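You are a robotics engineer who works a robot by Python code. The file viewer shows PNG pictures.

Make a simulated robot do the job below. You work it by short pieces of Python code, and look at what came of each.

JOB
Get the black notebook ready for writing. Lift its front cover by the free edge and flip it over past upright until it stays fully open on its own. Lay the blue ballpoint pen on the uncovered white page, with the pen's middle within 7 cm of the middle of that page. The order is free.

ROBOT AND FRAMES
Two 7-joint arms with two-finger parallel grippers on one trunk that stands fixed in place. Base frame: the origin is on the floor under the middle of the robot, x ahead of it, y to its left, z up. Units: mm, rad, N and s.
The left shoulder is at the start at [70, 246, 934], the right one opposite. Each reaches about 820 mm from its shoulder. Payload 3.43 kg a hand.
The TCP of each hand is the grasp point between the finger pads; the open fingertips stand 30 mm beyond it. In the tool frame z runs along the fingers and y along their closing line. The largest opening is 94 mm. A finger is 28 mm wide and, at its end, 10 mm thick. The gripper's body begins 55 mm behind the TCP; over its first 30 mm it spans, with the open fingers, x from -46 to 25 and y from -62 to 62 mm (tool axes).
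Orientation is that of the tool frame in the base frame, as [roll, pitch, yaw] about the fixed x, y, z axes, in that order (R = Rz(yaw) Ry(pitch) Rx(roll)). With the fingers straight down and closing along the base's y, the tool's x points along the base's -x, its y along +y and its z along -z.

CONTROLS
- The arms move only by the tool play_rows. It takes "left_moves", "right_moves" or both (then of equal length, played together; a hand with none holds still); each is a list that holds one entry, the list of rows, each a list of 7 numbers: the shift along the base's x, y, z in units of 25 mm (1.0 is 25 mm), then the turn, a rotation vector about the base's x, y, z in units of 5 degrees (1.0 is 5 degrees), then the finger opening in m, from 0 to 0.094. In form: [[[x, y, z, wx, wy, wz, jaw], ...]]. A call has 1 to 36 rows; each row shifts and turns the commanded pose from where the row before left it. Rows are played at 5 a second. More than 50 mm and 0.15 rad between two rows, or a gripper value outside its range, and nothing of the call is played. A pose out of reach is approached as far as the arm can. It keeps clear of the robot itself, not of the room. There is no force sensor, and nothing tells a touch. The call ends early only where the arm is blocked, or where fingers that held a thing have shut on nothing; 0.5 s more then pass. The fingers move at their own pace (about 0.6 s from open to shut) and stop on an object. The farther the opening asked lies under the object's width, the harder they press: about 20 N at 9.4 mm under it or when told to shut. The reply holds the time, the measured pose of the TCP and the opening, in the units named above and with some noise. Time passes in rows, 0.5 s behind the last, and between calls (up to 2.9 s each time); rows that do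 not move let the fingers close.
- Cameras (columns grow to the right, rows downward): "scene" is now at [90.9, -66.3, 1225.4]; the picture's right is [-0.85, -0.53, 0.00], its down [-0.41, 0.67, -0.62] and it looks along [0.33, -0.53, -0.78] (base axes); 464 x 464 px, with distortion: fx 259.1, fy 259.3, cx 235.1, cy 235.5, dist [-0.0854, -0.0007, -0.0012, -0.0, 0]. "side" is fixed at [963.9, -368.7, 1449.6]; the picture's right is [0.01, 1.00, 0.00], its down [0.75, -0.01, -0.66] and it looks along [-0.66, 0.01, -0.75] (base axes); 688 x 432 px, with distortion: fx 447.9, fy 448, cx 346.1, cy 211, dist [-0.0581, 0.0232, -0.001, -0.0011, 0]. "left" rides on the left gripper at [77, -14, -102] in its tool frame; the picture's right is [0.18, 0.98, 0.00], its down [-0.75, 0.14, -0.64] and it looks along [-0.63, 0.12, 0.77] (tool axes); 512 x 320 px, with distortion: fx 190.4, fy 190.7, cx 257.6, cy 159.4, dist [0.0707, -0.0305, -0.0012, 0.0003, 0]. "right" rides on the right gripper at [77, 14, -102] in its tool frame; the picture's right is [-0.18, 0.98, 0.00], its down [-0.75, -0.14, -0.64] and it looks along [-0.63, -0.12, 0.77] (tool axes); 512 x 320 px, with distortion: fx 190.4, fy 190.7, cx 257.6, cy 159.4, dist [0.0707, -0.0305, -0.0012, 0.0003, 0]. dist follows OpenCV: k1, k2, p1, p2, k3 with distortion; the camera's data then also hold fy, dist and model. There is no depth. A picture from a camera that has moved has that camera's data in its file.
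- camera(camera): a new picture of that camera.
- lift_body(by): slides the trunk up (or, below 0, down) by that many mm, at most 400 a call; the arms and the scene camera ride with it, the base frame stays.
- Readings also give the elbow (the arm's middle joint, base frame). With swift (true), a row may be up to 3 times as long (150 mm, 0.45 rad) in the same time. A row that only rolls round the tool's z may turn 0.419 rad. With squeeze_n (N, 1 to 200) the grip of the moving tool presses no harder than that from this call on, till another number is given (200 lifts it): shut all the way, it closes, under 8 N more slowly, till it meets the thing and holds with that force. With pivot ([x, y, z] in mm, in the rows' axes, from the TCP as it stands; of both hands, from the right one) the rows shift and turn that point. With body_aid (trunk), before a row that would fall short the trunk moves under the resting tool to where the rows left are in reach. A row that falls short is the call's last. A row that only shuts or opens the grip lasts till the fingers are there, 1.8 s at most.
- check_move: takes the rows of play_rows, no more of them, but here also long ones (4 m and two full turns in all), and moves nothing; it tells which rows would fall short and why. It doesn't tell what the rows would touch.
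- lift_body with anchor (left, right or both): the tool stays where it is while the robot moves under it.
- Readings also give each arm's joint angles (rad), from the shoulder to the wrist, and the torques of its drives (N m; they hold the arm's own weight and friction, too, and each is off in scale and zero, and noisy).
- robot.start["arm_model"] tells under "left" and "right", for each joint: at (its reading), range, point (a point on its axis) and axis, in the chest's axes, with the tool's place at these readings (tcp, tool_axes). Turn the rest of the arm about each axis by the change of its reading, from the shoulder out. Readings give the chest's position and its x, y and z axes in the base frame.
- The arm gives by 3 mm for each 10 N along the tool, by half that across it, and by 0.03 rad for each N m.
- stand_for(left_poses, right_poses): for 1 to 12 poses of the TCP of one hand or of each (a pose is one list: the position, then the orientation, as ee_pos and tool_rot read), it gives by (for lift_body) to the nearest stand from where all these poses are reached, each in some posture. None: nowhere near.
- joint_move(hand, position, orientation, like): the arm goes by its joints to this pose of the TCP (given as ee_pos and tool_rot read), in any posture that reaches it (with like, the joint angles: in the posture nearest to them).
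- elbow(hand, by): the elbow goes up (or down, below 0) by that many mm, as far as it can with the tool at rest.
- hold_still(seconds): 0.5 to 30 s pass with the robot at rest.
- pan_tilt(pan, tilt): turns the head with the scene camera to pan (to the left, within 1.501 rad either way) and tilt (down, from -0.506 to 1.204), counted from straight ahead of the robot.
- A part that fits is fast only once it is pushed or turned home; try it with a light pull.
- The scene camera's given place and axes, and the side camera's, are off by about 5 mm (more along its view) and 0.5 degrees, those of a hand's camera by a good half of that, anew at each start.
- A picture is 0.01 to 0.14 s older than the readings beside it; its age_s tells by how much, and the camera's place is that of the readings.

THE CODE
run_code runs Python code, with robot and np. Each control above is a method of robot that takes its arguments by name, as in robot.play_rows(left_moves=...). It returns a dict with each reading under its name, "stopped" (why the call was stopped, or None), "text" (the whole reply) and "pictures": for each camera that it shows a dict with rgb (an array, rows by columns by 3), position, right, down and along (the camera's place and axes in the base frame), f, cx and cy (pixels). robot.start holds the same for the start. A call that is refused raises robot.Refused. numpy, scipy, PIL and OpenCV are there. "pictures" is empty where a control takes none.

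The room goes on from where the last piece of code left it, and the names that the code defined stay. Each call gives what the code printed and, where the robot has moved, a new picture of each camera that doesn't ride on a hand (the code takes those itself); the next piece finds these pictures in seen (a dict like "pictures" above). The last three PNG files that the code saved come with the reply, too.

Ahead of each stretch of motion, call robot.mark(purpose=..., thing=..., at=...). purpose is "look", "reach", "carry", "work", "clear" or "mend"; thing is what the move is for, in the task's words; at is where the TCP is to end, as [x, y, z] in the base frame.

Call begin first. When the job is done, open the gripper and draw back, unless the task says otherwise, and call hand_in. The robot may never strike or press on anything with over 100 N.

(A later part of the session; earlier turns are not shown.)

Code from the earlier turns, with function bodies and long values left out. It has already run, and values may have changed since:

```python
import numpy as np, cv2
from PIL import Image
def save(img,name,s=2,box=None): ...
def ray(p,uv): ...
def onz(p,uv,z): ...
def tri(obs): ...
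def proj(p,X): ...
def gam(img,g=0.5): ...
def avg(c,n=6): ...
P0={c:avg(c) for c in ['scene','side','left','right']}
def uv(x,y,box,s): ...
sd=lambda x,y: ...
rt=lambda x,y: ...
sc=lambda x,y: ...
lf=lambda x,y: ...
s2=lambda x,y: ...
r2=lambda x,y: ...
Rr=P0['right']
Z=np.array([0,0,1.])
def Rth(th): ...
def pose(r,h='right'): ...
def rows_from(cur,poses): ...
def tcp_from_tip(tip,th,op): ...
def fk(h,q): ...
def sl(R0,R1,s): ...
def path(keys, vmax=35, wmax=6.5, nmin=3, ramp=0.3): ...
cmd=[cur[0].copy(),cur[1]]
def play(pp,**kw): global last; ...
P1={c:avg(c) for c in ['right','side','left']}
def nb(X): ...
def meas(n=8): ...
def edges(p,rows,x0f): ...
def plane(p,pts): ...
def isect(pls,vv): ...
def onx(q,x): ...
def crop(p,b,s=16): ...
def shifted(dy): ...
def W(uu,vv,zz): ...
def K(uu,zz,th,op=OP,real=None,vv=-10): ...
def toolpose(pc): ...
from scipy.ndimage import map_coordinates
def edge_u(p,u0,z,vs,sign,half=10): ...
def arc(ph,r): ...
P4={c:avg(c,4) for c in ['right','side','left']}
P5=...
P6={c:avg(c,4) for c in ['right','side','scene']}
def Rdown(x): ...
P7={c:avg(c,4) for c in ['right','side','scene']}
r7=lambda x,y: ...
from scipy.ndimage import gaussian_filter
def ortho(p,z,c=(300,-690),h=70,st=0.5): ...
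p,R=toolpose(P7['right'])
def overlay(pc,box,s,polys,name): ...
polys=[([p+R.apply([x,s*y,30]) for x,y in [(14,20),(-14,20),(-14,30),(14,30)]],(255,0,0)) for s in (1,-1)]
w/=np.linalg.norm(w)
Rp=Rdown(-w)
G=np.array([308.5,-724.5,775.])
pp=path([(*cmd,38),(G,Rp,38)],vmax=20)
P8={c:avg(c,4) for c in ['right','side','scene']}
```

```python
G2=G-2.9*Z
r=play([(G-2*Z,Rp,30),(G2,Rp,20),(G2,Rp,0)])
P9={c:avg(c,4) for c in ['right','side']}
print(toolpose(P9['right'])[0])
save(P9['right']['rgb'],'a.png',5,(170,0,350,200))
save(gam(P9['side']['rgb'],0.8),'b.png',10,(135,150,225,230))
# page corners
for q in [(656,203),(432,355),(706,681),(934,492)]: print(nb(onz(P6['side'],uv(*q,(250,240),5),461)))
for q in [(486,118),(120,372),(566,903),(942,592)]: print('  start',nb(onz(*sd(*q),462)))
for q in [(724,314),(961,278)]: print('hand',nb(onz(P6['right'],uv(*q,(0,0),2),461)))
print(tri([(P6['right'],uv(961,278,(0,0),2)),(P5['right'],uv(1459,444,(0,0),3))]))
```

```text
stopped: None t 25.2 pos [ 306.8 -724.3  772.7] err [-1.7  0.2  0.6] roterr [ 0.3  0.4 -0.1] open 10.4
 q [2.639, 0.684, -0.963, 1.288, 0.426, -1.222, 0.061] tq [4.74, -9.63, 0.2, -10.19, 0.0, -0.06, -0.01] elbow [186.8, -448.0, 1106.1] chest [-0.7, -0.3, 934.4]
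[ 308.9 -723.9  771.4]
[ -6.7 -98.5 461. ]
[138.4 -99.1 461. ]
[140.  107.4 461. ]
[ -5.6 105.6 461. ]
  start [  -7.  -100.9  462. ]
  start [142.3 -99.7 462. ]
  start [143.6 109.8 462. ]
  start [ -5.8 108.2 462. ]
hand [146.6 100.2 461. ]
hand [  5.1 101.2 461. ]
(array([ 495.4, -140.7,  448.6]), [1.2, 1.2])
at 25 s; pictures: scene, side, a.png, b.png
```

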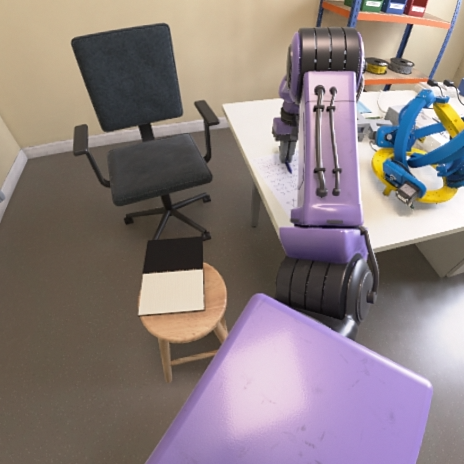

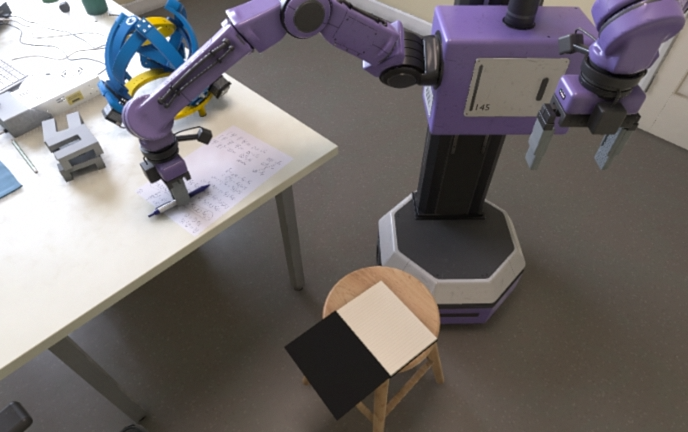

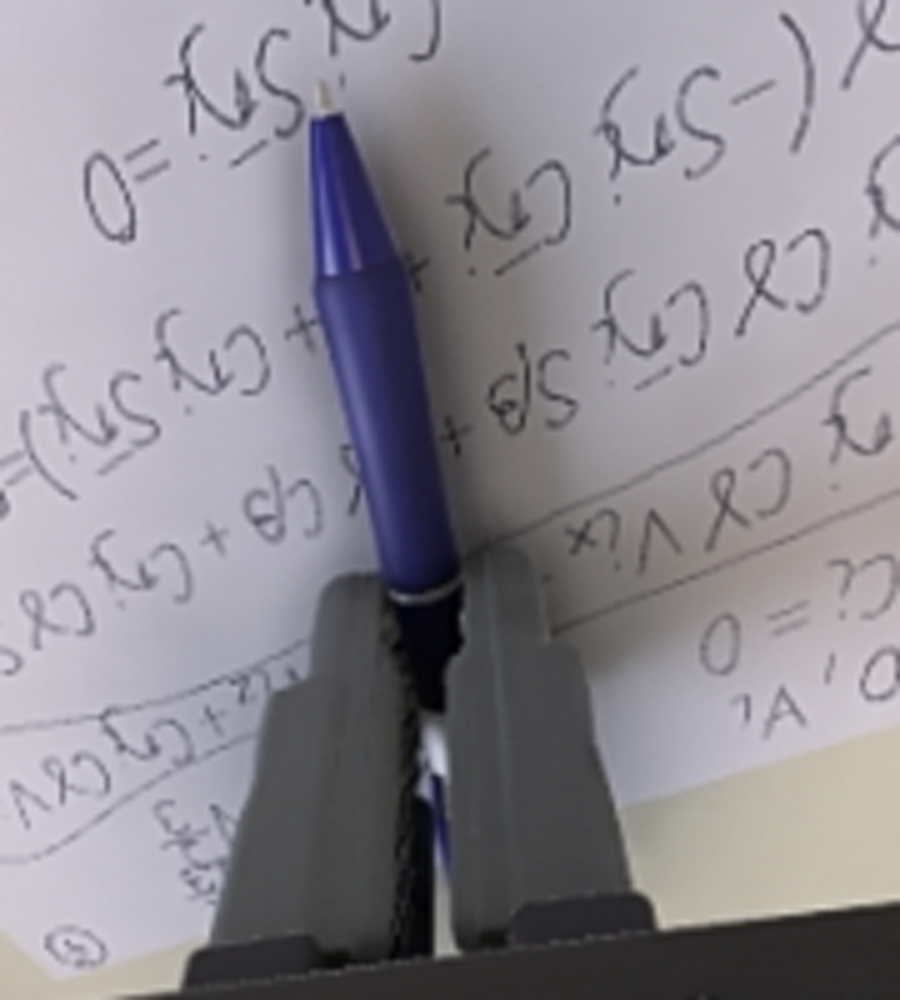

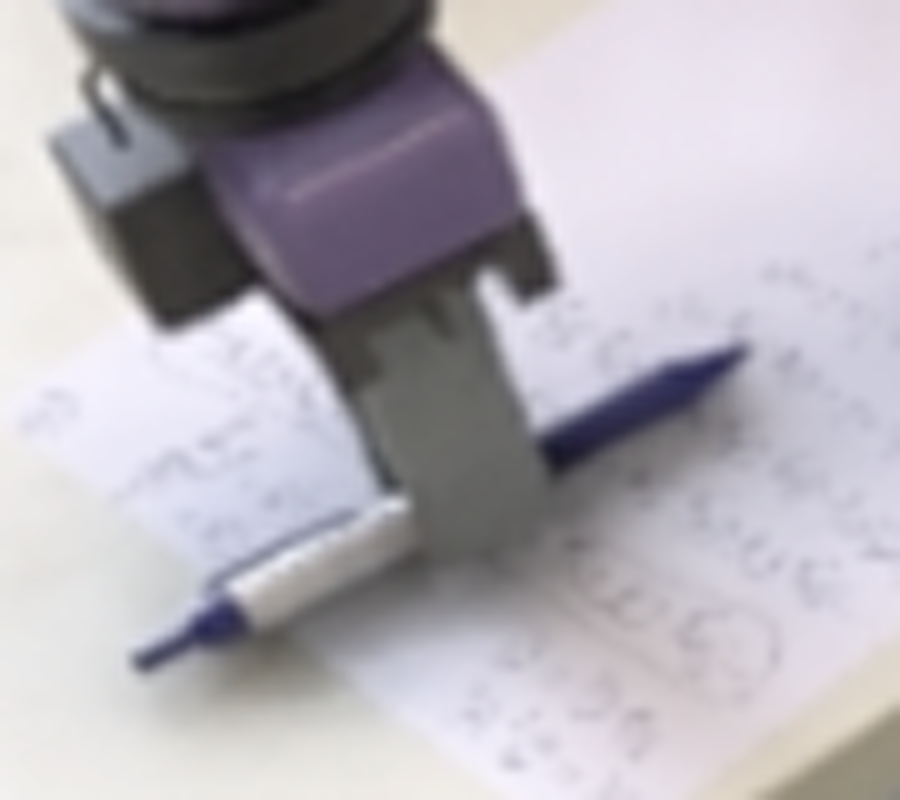

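```python
Rq=Rth(90);PC=W(76,-2,461)
keys=[(G2,Rp,0),(G2+[3,3,42],Rp,0),(np.array([355,-665,848.]),sl(Rp,Rq,0.15),0),(np.array([430,-535,825.]),sl(Rp,Rq,0.45),0),(np.array([462,-360,670.]),sl(Rp,Rq,0.85),0),(PC+55*Z,Rq,0)]
pp=path(keys,vmax=38)
for p,R,j in pp: print(p,round((p[0]-131)*.705+(p[1]+388)*.709))
r=robot.check_move(right_moves=[rows_from(cmd,pp+[(PC+31*Z,Rq,0)])]);print(r['text'])
if 'every row' in r['text']:
    robot.mark(purpose='carry',thing="blue ballpoint pen, to the middle of the white page",at=[float(x) for x in PC+31.5*Z])
    r=play(pp)
    P10={c:avg(c,4) for c in ['right','side']}
    print(nb(toolpose(P10['right'])[0]))
    save(P10['right']['rgb'],'a.png',3)
    save(gam(P10['side']['rgb'],0.7),'b.png',5,(250,240,470,432))
```

```text
[ 308.4 -724.6  775.5] -114
[ 308.4 -724.9  783.9] -114
[ 308.7 -724.7  797. ] -113
[ 311.2 -721.9  813. ] -110
[ 319.1 -712.1  828.5] -97
[ 334.2 -692.7  840.7] -73
[ 355.1 -664.8  848. ] -38
[ 377.3 -633.   850.5] 0
[ 397.2 -601.4  847.6] 36
[ 414.  -570.6  839.8] 70
[ 427.9 -540.2  827.5] 101
[ 439.  -509.8  811.3] 131
[ 447.4 -479.9  791.7] 158
[ 453.6 -450.7  769. ] 183
[ 457.8 -422.7  743.7] 206
[ 460.4 -396.4  716.1] 226
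[ 461.7 -372.2  686.8] 244
[ 462.  -350.6  656. ] 260
[ 461.6 -331.8  625. ] 273
[ 460.8 -317.   597.1] 283
[ 459.9 -305.2  573.1] 291
[ 459.1 -295.8  553.2] 297
[ 458.3 -288.7  537.4] 301
[ 457.8 -283.6  526. ] 304
[ 457.4 -280.4  518.8] 306
[ 457.3 -279.1  516. ] 307
every row is in reach
stopped: None t 30.8 pos [ 456.1 -278.   516.8] err [-1.2  1.1  0.8] roterr [-0.2  0.2 -0.2] open 10.4
 q [1.988, 0.091, -0.019, 1.735, -0.024, -0.291, -0.567] tq [10.11, -1.53, 0.78, -3.9, 0.0, 0.14, -0.08] elbow [347.2, -274.2, 1020.6] chest [-0.6, -0.1, 934.4]
[ 75.7  -1.5 517. ]
at 31 s; pictures: scene, side, a.png, b.png
```

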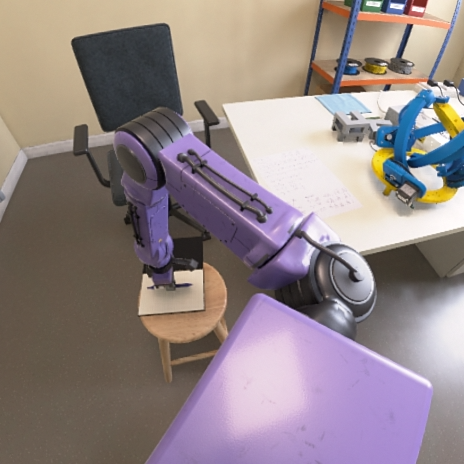

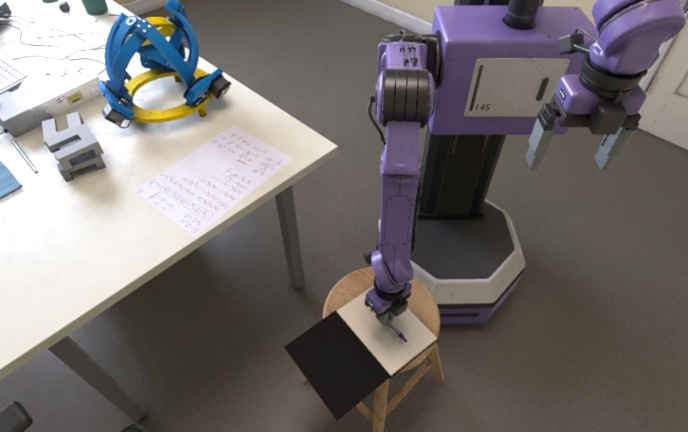

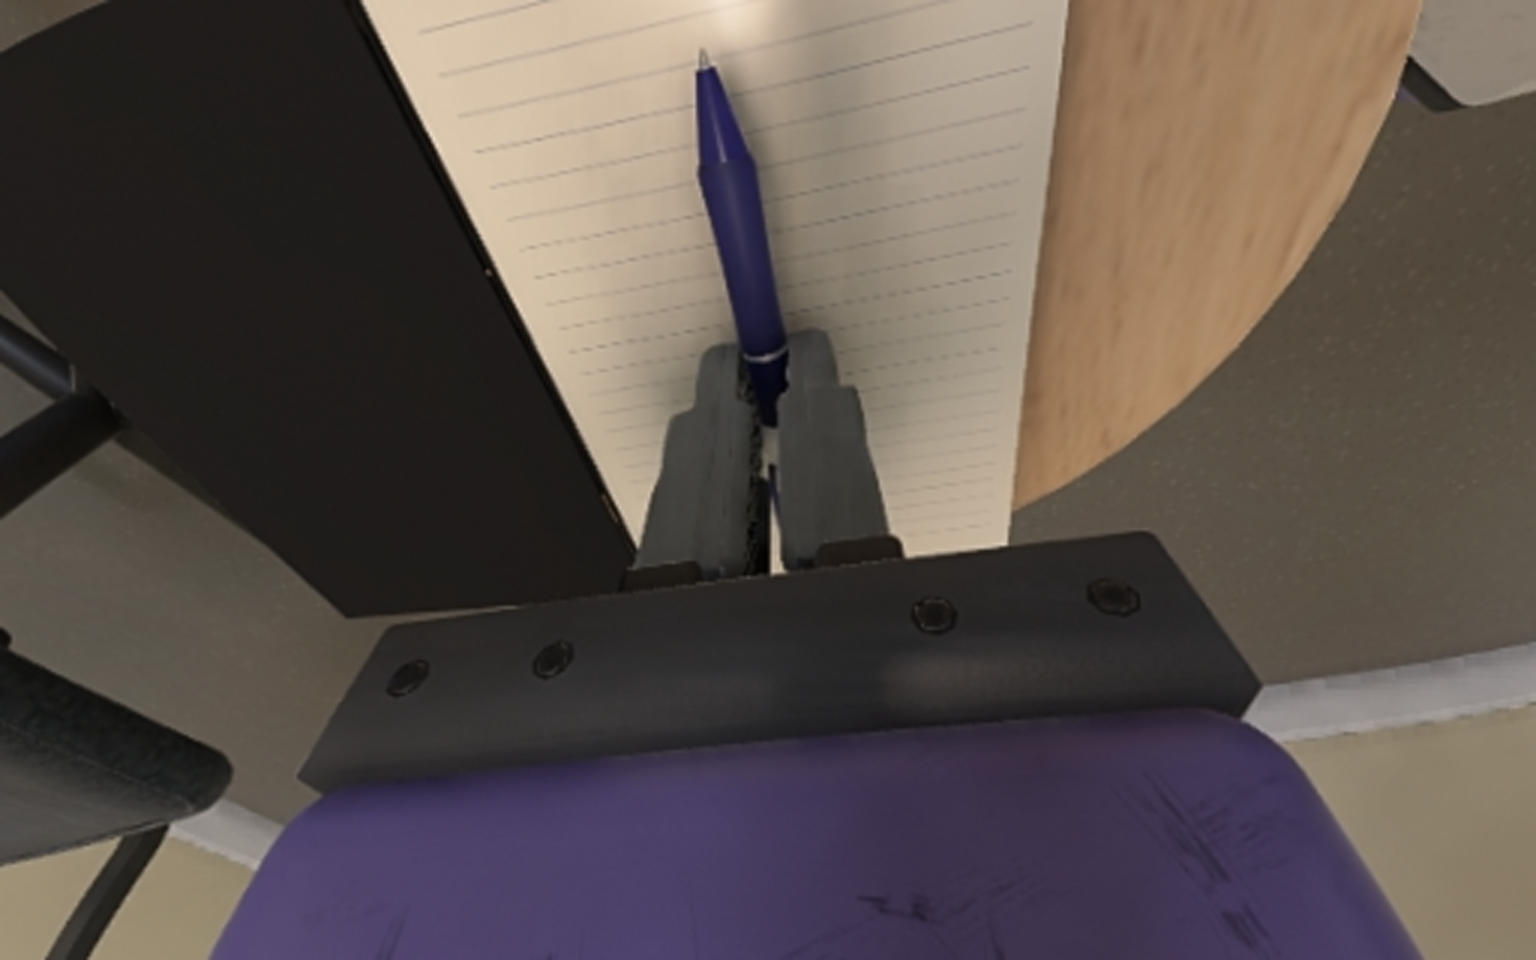

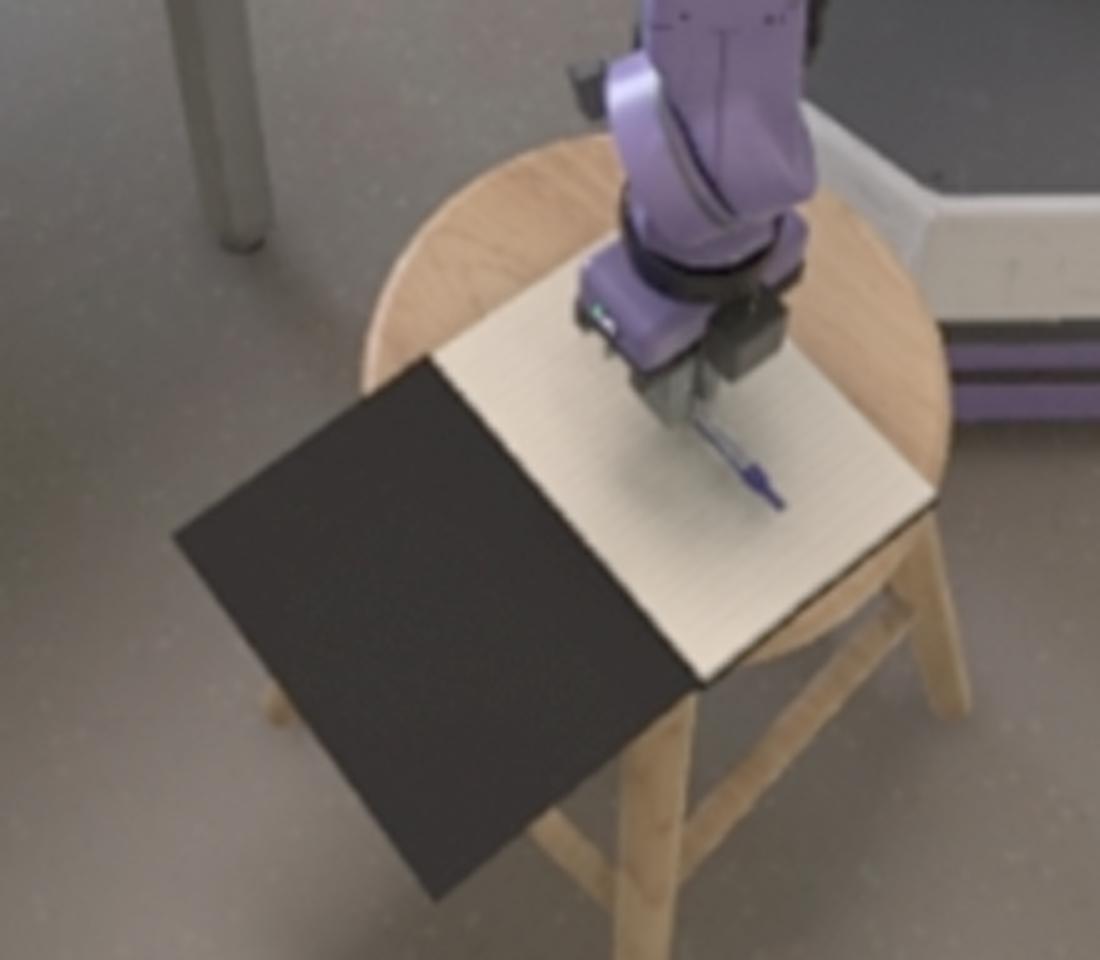

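```python
def pl_(p,pts,s): return plane(p,[uv(*q,(0,0),s) for q in pts])
a10=pl_(P10['right'],[(360,0),(637,550)],3);a6=pl_(P6['right'],[(788,0),(724,310)],2);a5=pl_(P5['right'],[(1214,0),(1091,518)],3)
b10=pl_(P10['right'],[(1069,0),(1009,543)],3);b4=pl_(P4['right'],[(1303,0),(1142,530)],3);b6=pl_(P6['right'],[(961,278),(1023,175)],2)
print(isect([a10,a6],0),isect([a10,a5],0),isect([b10,b4],0),isect([b10,b6],50))
print(isect([a10,a6],-60),isect([a10,a5],-60),isect([b10,b4],-60))
print(nb(onz(P10['right'],uv(348,617,(0,0),3),461)), tri([(P10['right'],uv(348,617,(0,0),3)),(P6['right'],uv(503,343,(0,0),2))]))
```

```text
[147.6  -0.  460. ] [148.    0.  459.3] [  4.2   0.  466.1] [  1.2  50.  458.3]
[147.9 -60.  459.4] [148.  -60.  459.2] [  4.5 -60.  466.5]
[284.  94. 461.] (array([ 678.2, -392.6,  449.6]), [0.4, 0.4])
at 31 s; pictures: none, as the robot has not moved
```

```python
PC=W(76,-2,460)
pp=[(PC+h*Z,Rq,0) for h in (50,42,36,32.5,30.8,30.3)]
r=play(pp)
P11=avg('right',3)
robot.mark(purpose='clear',thing="blue ballpoint pen",at=[float(x) for x in PC+200*Z])
r=play([(PC+30.3*Z,Rq,16),(PC+30.3*Z,Rq,28)])
P12=avg('right',3)
Image.fromarray(cv2.resize(np.hstack([P11['rgb'][:210,90:400],P12['rgb'][:210,90:400]]),None,fx=2.5,fy=2.5,interpolation=cv2.INTER_CUBIC)).save('a.png')
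```

```text
stopped: None t 32.3 pos [ 456.4 -279.2  493.8] err [-0.9 -0.1  3.5] roterr [-0.2  0.2 -0.2] open 10.4
 q [1.909, 0.091, -0.016, 1.679, -0.031, -0.269, -0.572] tq [8.34, -1.11, 1.04, -3.87, 0.03, 0.24, -0.05] elbow [353.8, -275.7, 999.6] chest [-0.3, 0.9, 933.8]
stopped: None t 33.2 pos [ 456.3 -278.9  490. ] err [-1.   0.2 -0.3] roterr [-0.1  0.2 -0.2] open 28.4
 q [1.902, 0.093, -0.014, 1.674, -0.031, -0.269, -0.572] tq [10.03, -1.16, 0.62, -4.44, -0.03, 0.14, -0.01] elbow [350.8, -275.2, 1001.5] chest [1.5, -0.7, 934.9]
at 33 s; pictures: scene, side, a.png
```

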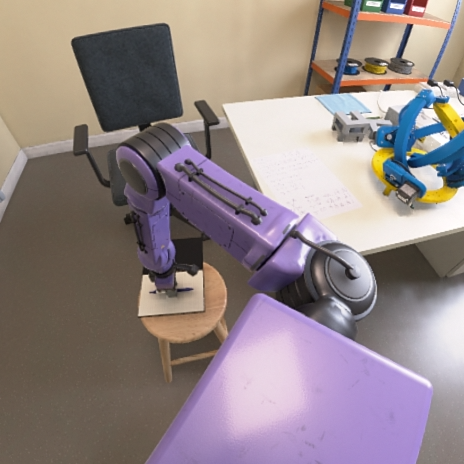

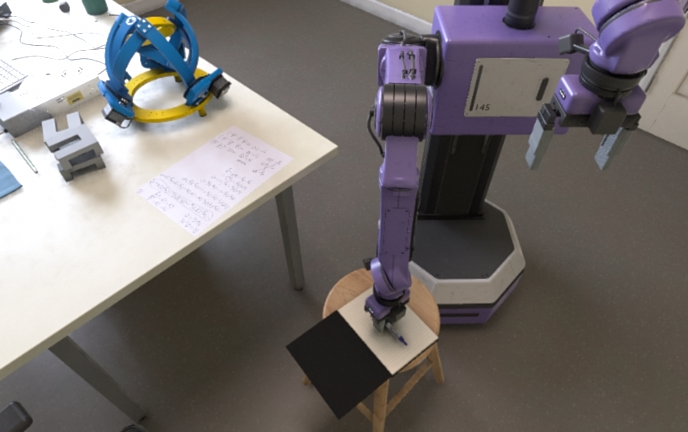

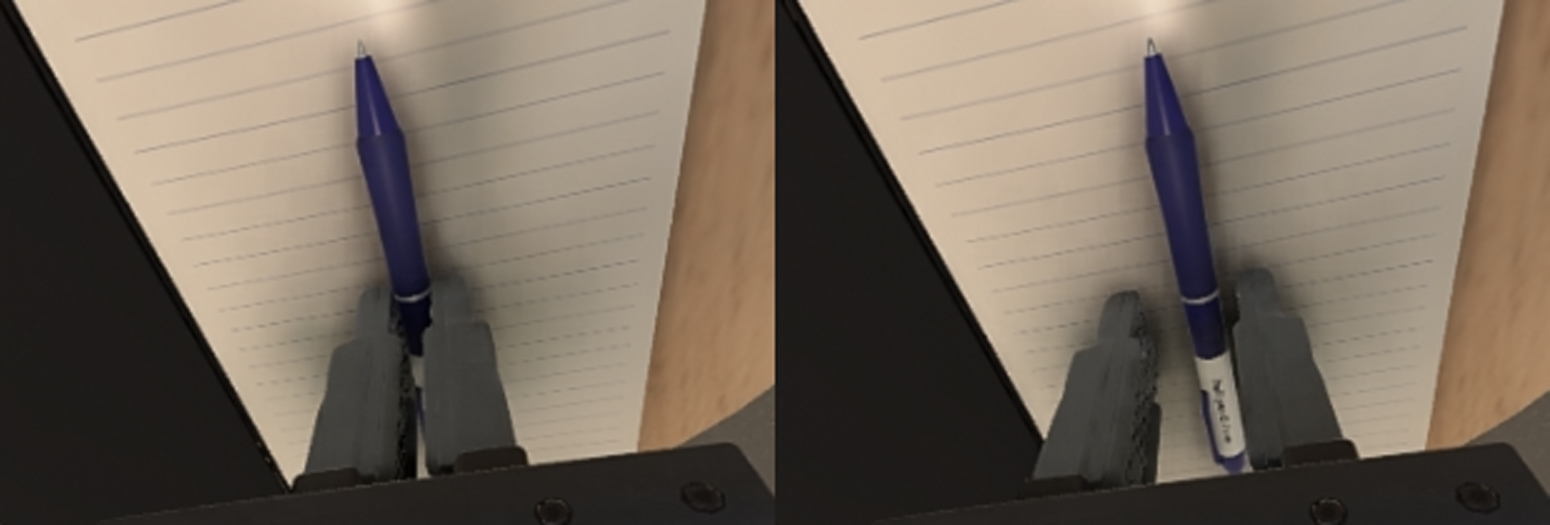

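```python
pp=[(PC+h*Z,Rq,j) for h,j in [(35,28),(46,28),(64,36),(90,55),(120,75),(150,94),(175,94),(192,94),(200,94)]]
r=robot.check_move(right_moves=[rows_from(cmd,pp)]);print(r['text'])
if 'every row' in r['text']:
    r=play(pp)
    P13={c:avg(c,4) for c in ['right','side','scene']}
    save(P13['right']['rgb'],'a.png',3)
    save(gam(P13['side']['rgb'],0.7),'b.png',5,(250,240,470,432))
    d=np.abs(P13['side']['rgb'].astype(int)-P1['side']['rgb'].astype(int)).max(2)
    save(np.clip(d*4,0,255).astype(np.uint8),'c.png',2)
```

```text
every row is in reach
stopped: None t 35.5 pos [ 456.7 -277.8  660.8] err [-0.6  1.3  0.8] roterr [-0.4 -0.  -0.2] open 93.9
 q [2.443, 0.077, -0.047, 1.97, 0.065, -0.543, -0.525] tq [9.6, -1.81, 0.54, -6.5, 0.09, -0.02, 0.04] elbow [277.3, -268.5, 1134.3] chest [1.4, -0.8, 934.4]
at 35 s; pictures: scene, side, a.png, b.png, c.png
```

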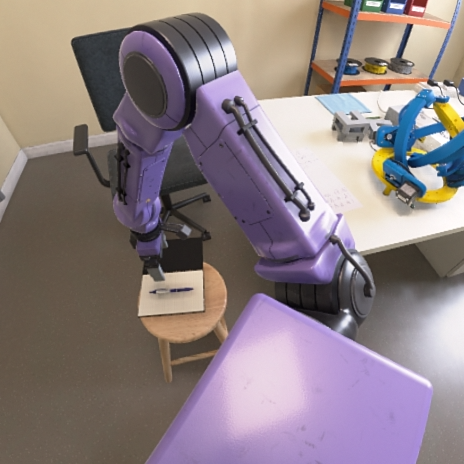

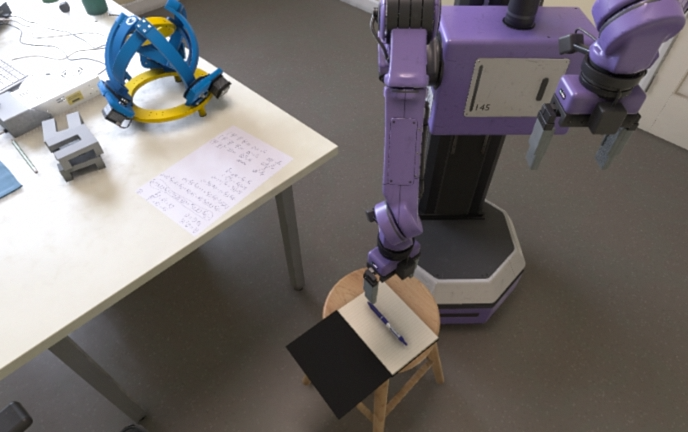

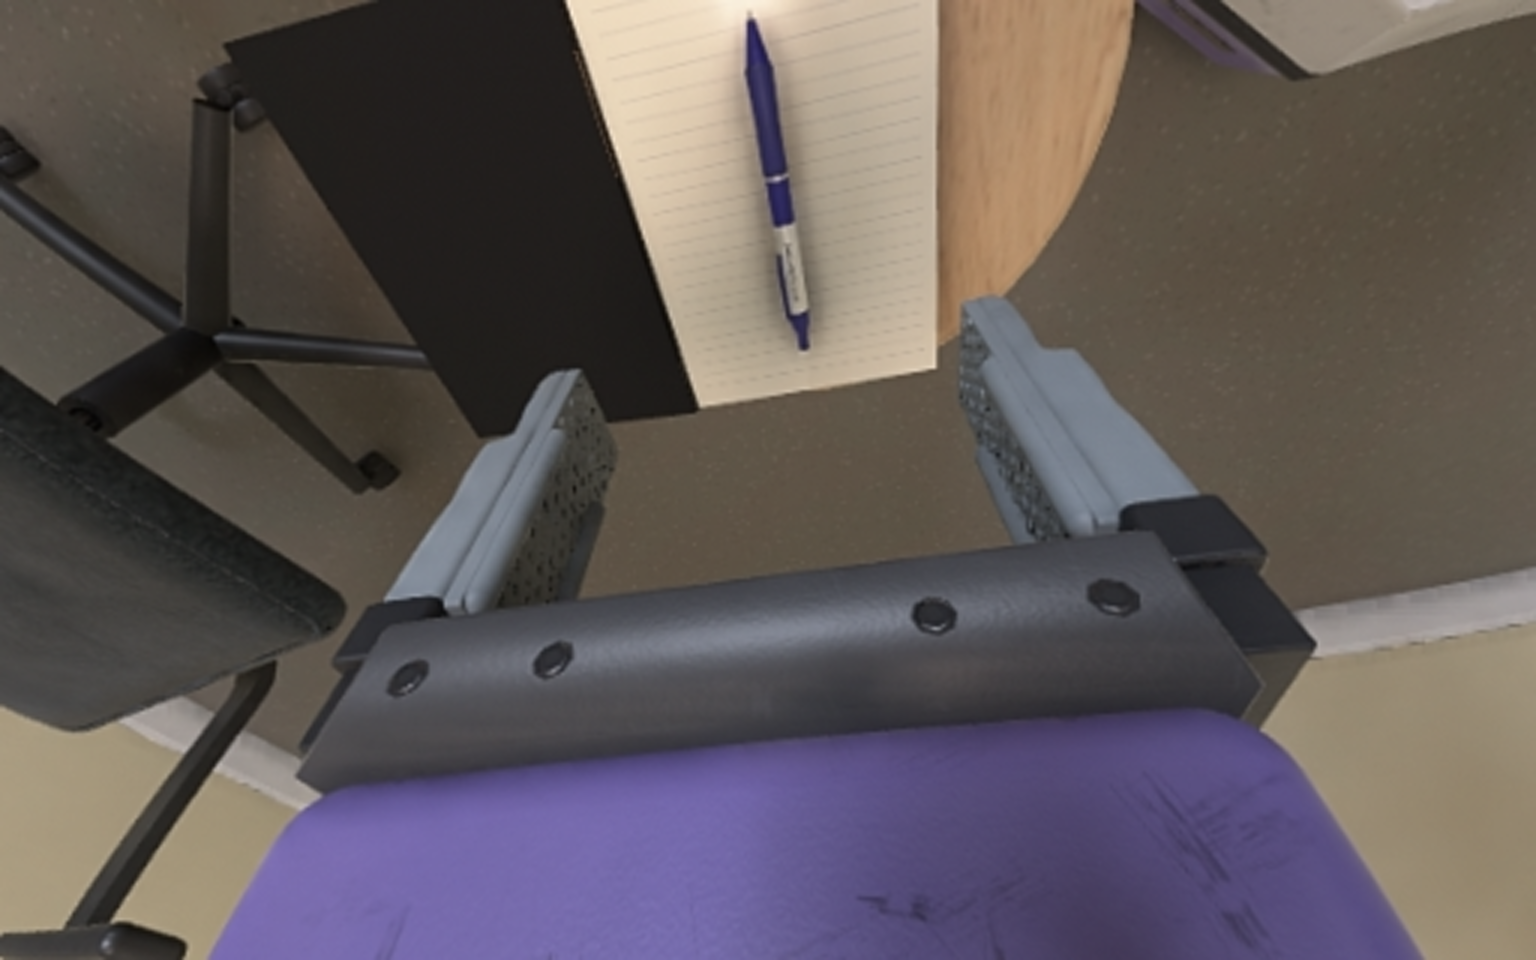

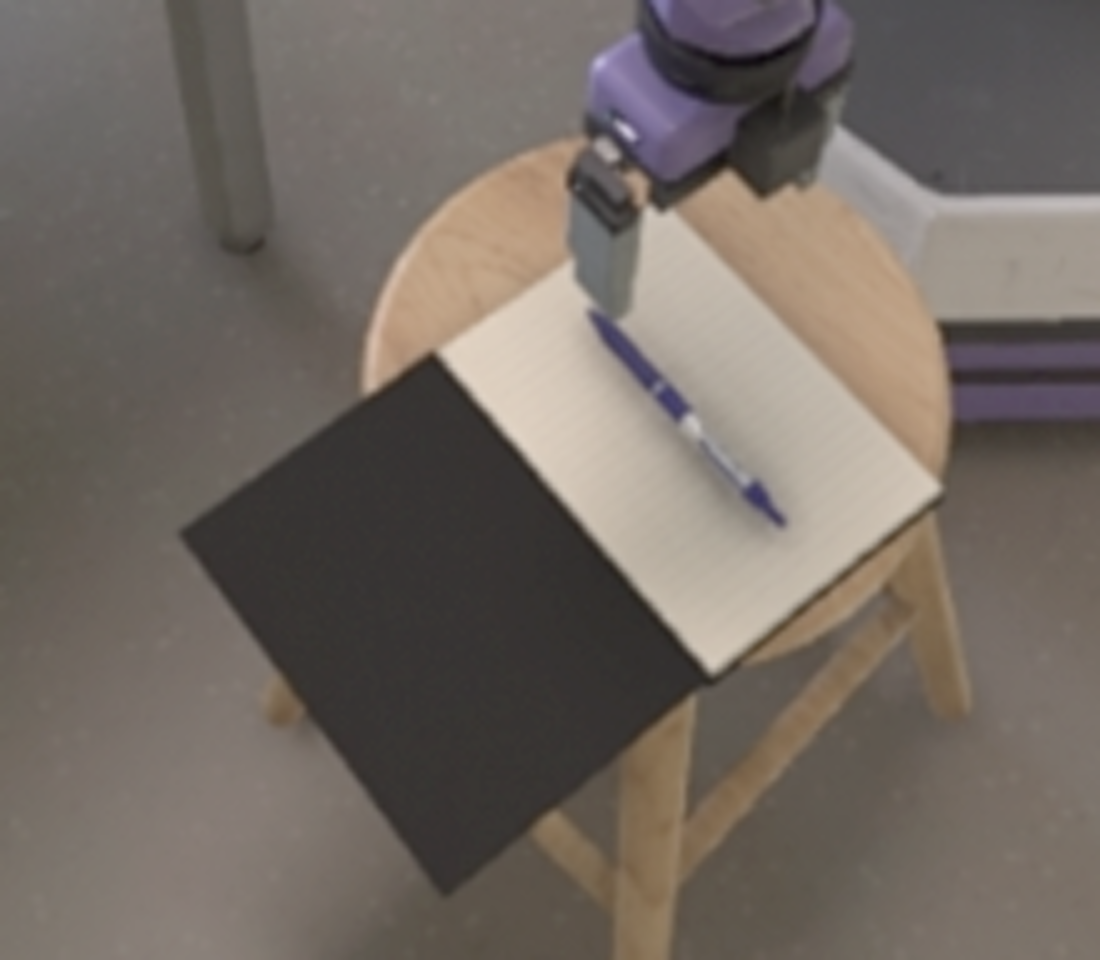

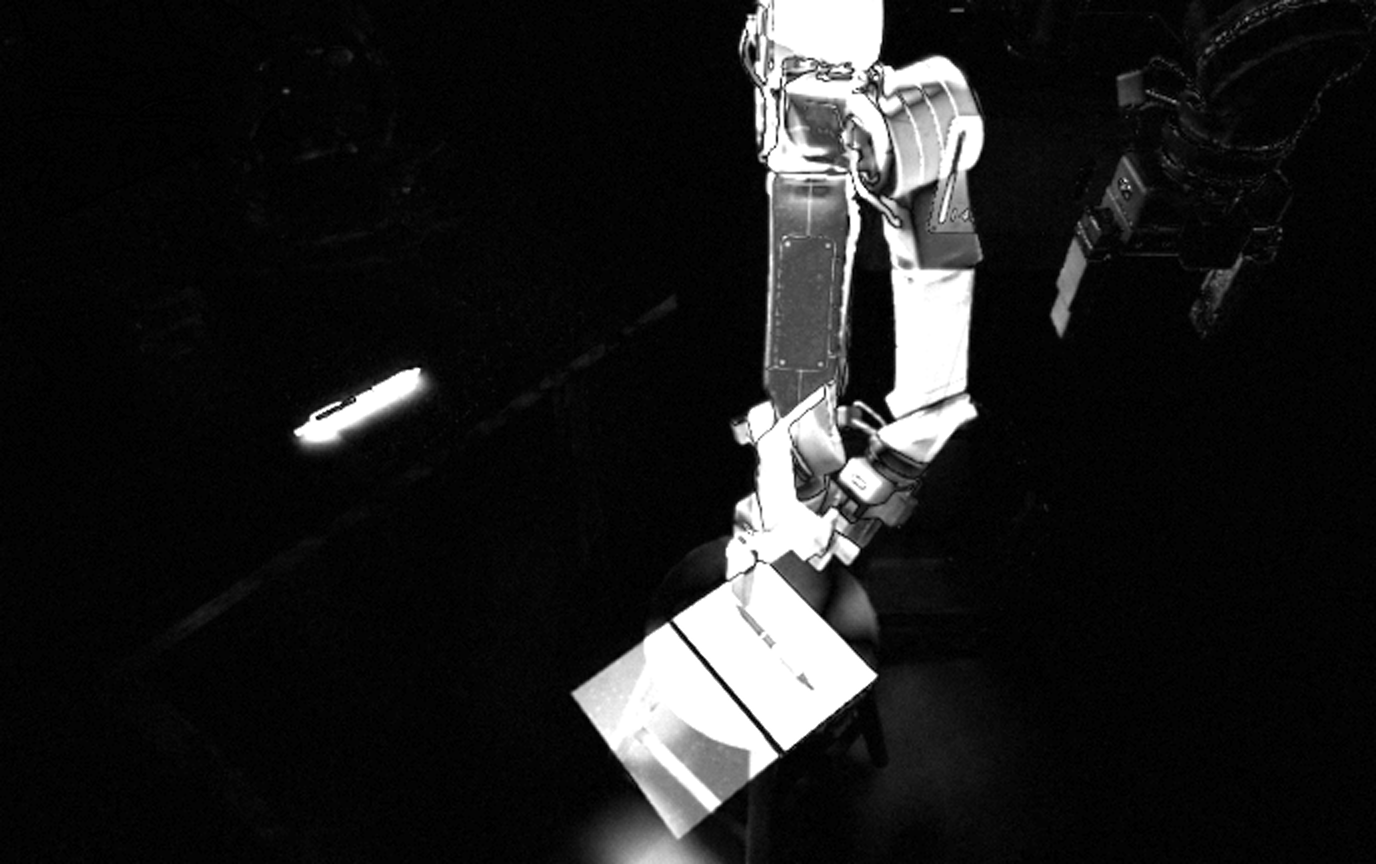

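```python
f=lambda q,z:onz(P13['side'],uv(*q,(250,240),5),z)
pc=(f((438,352),462)+f((940,488),462))/2;pm=(f((588,310),467.5)+f((785,524),467.5))/2
print('page middle',pc,'pen middle',pm,'offset',np.linalg.norm((pm-pc)[:2]))
print('notebook shift',np.linalg.norm((pc-(onz(*sd(120,372),462)+onz(*sd(942,592),462))/2)[:2]))
Q=avg('right',4);d=np.abs(Q['rgb'].astype(int)-P13['right']['rgb'].astype(int))[0:130,230:290];print('pen still',d.mean(),d.max())
```

```text
page middle [ 454.4 -265.3  462. ] pen middle [ 454.3 -266.1  467.5] offset 0.7754898148724487
notebook shift 4.969454386851189
pen still 3.6137606837606837 7
at 35 s; pictures: none, as the robot has not moved
```

Request:
hand_in()

```text
Handed in.
```

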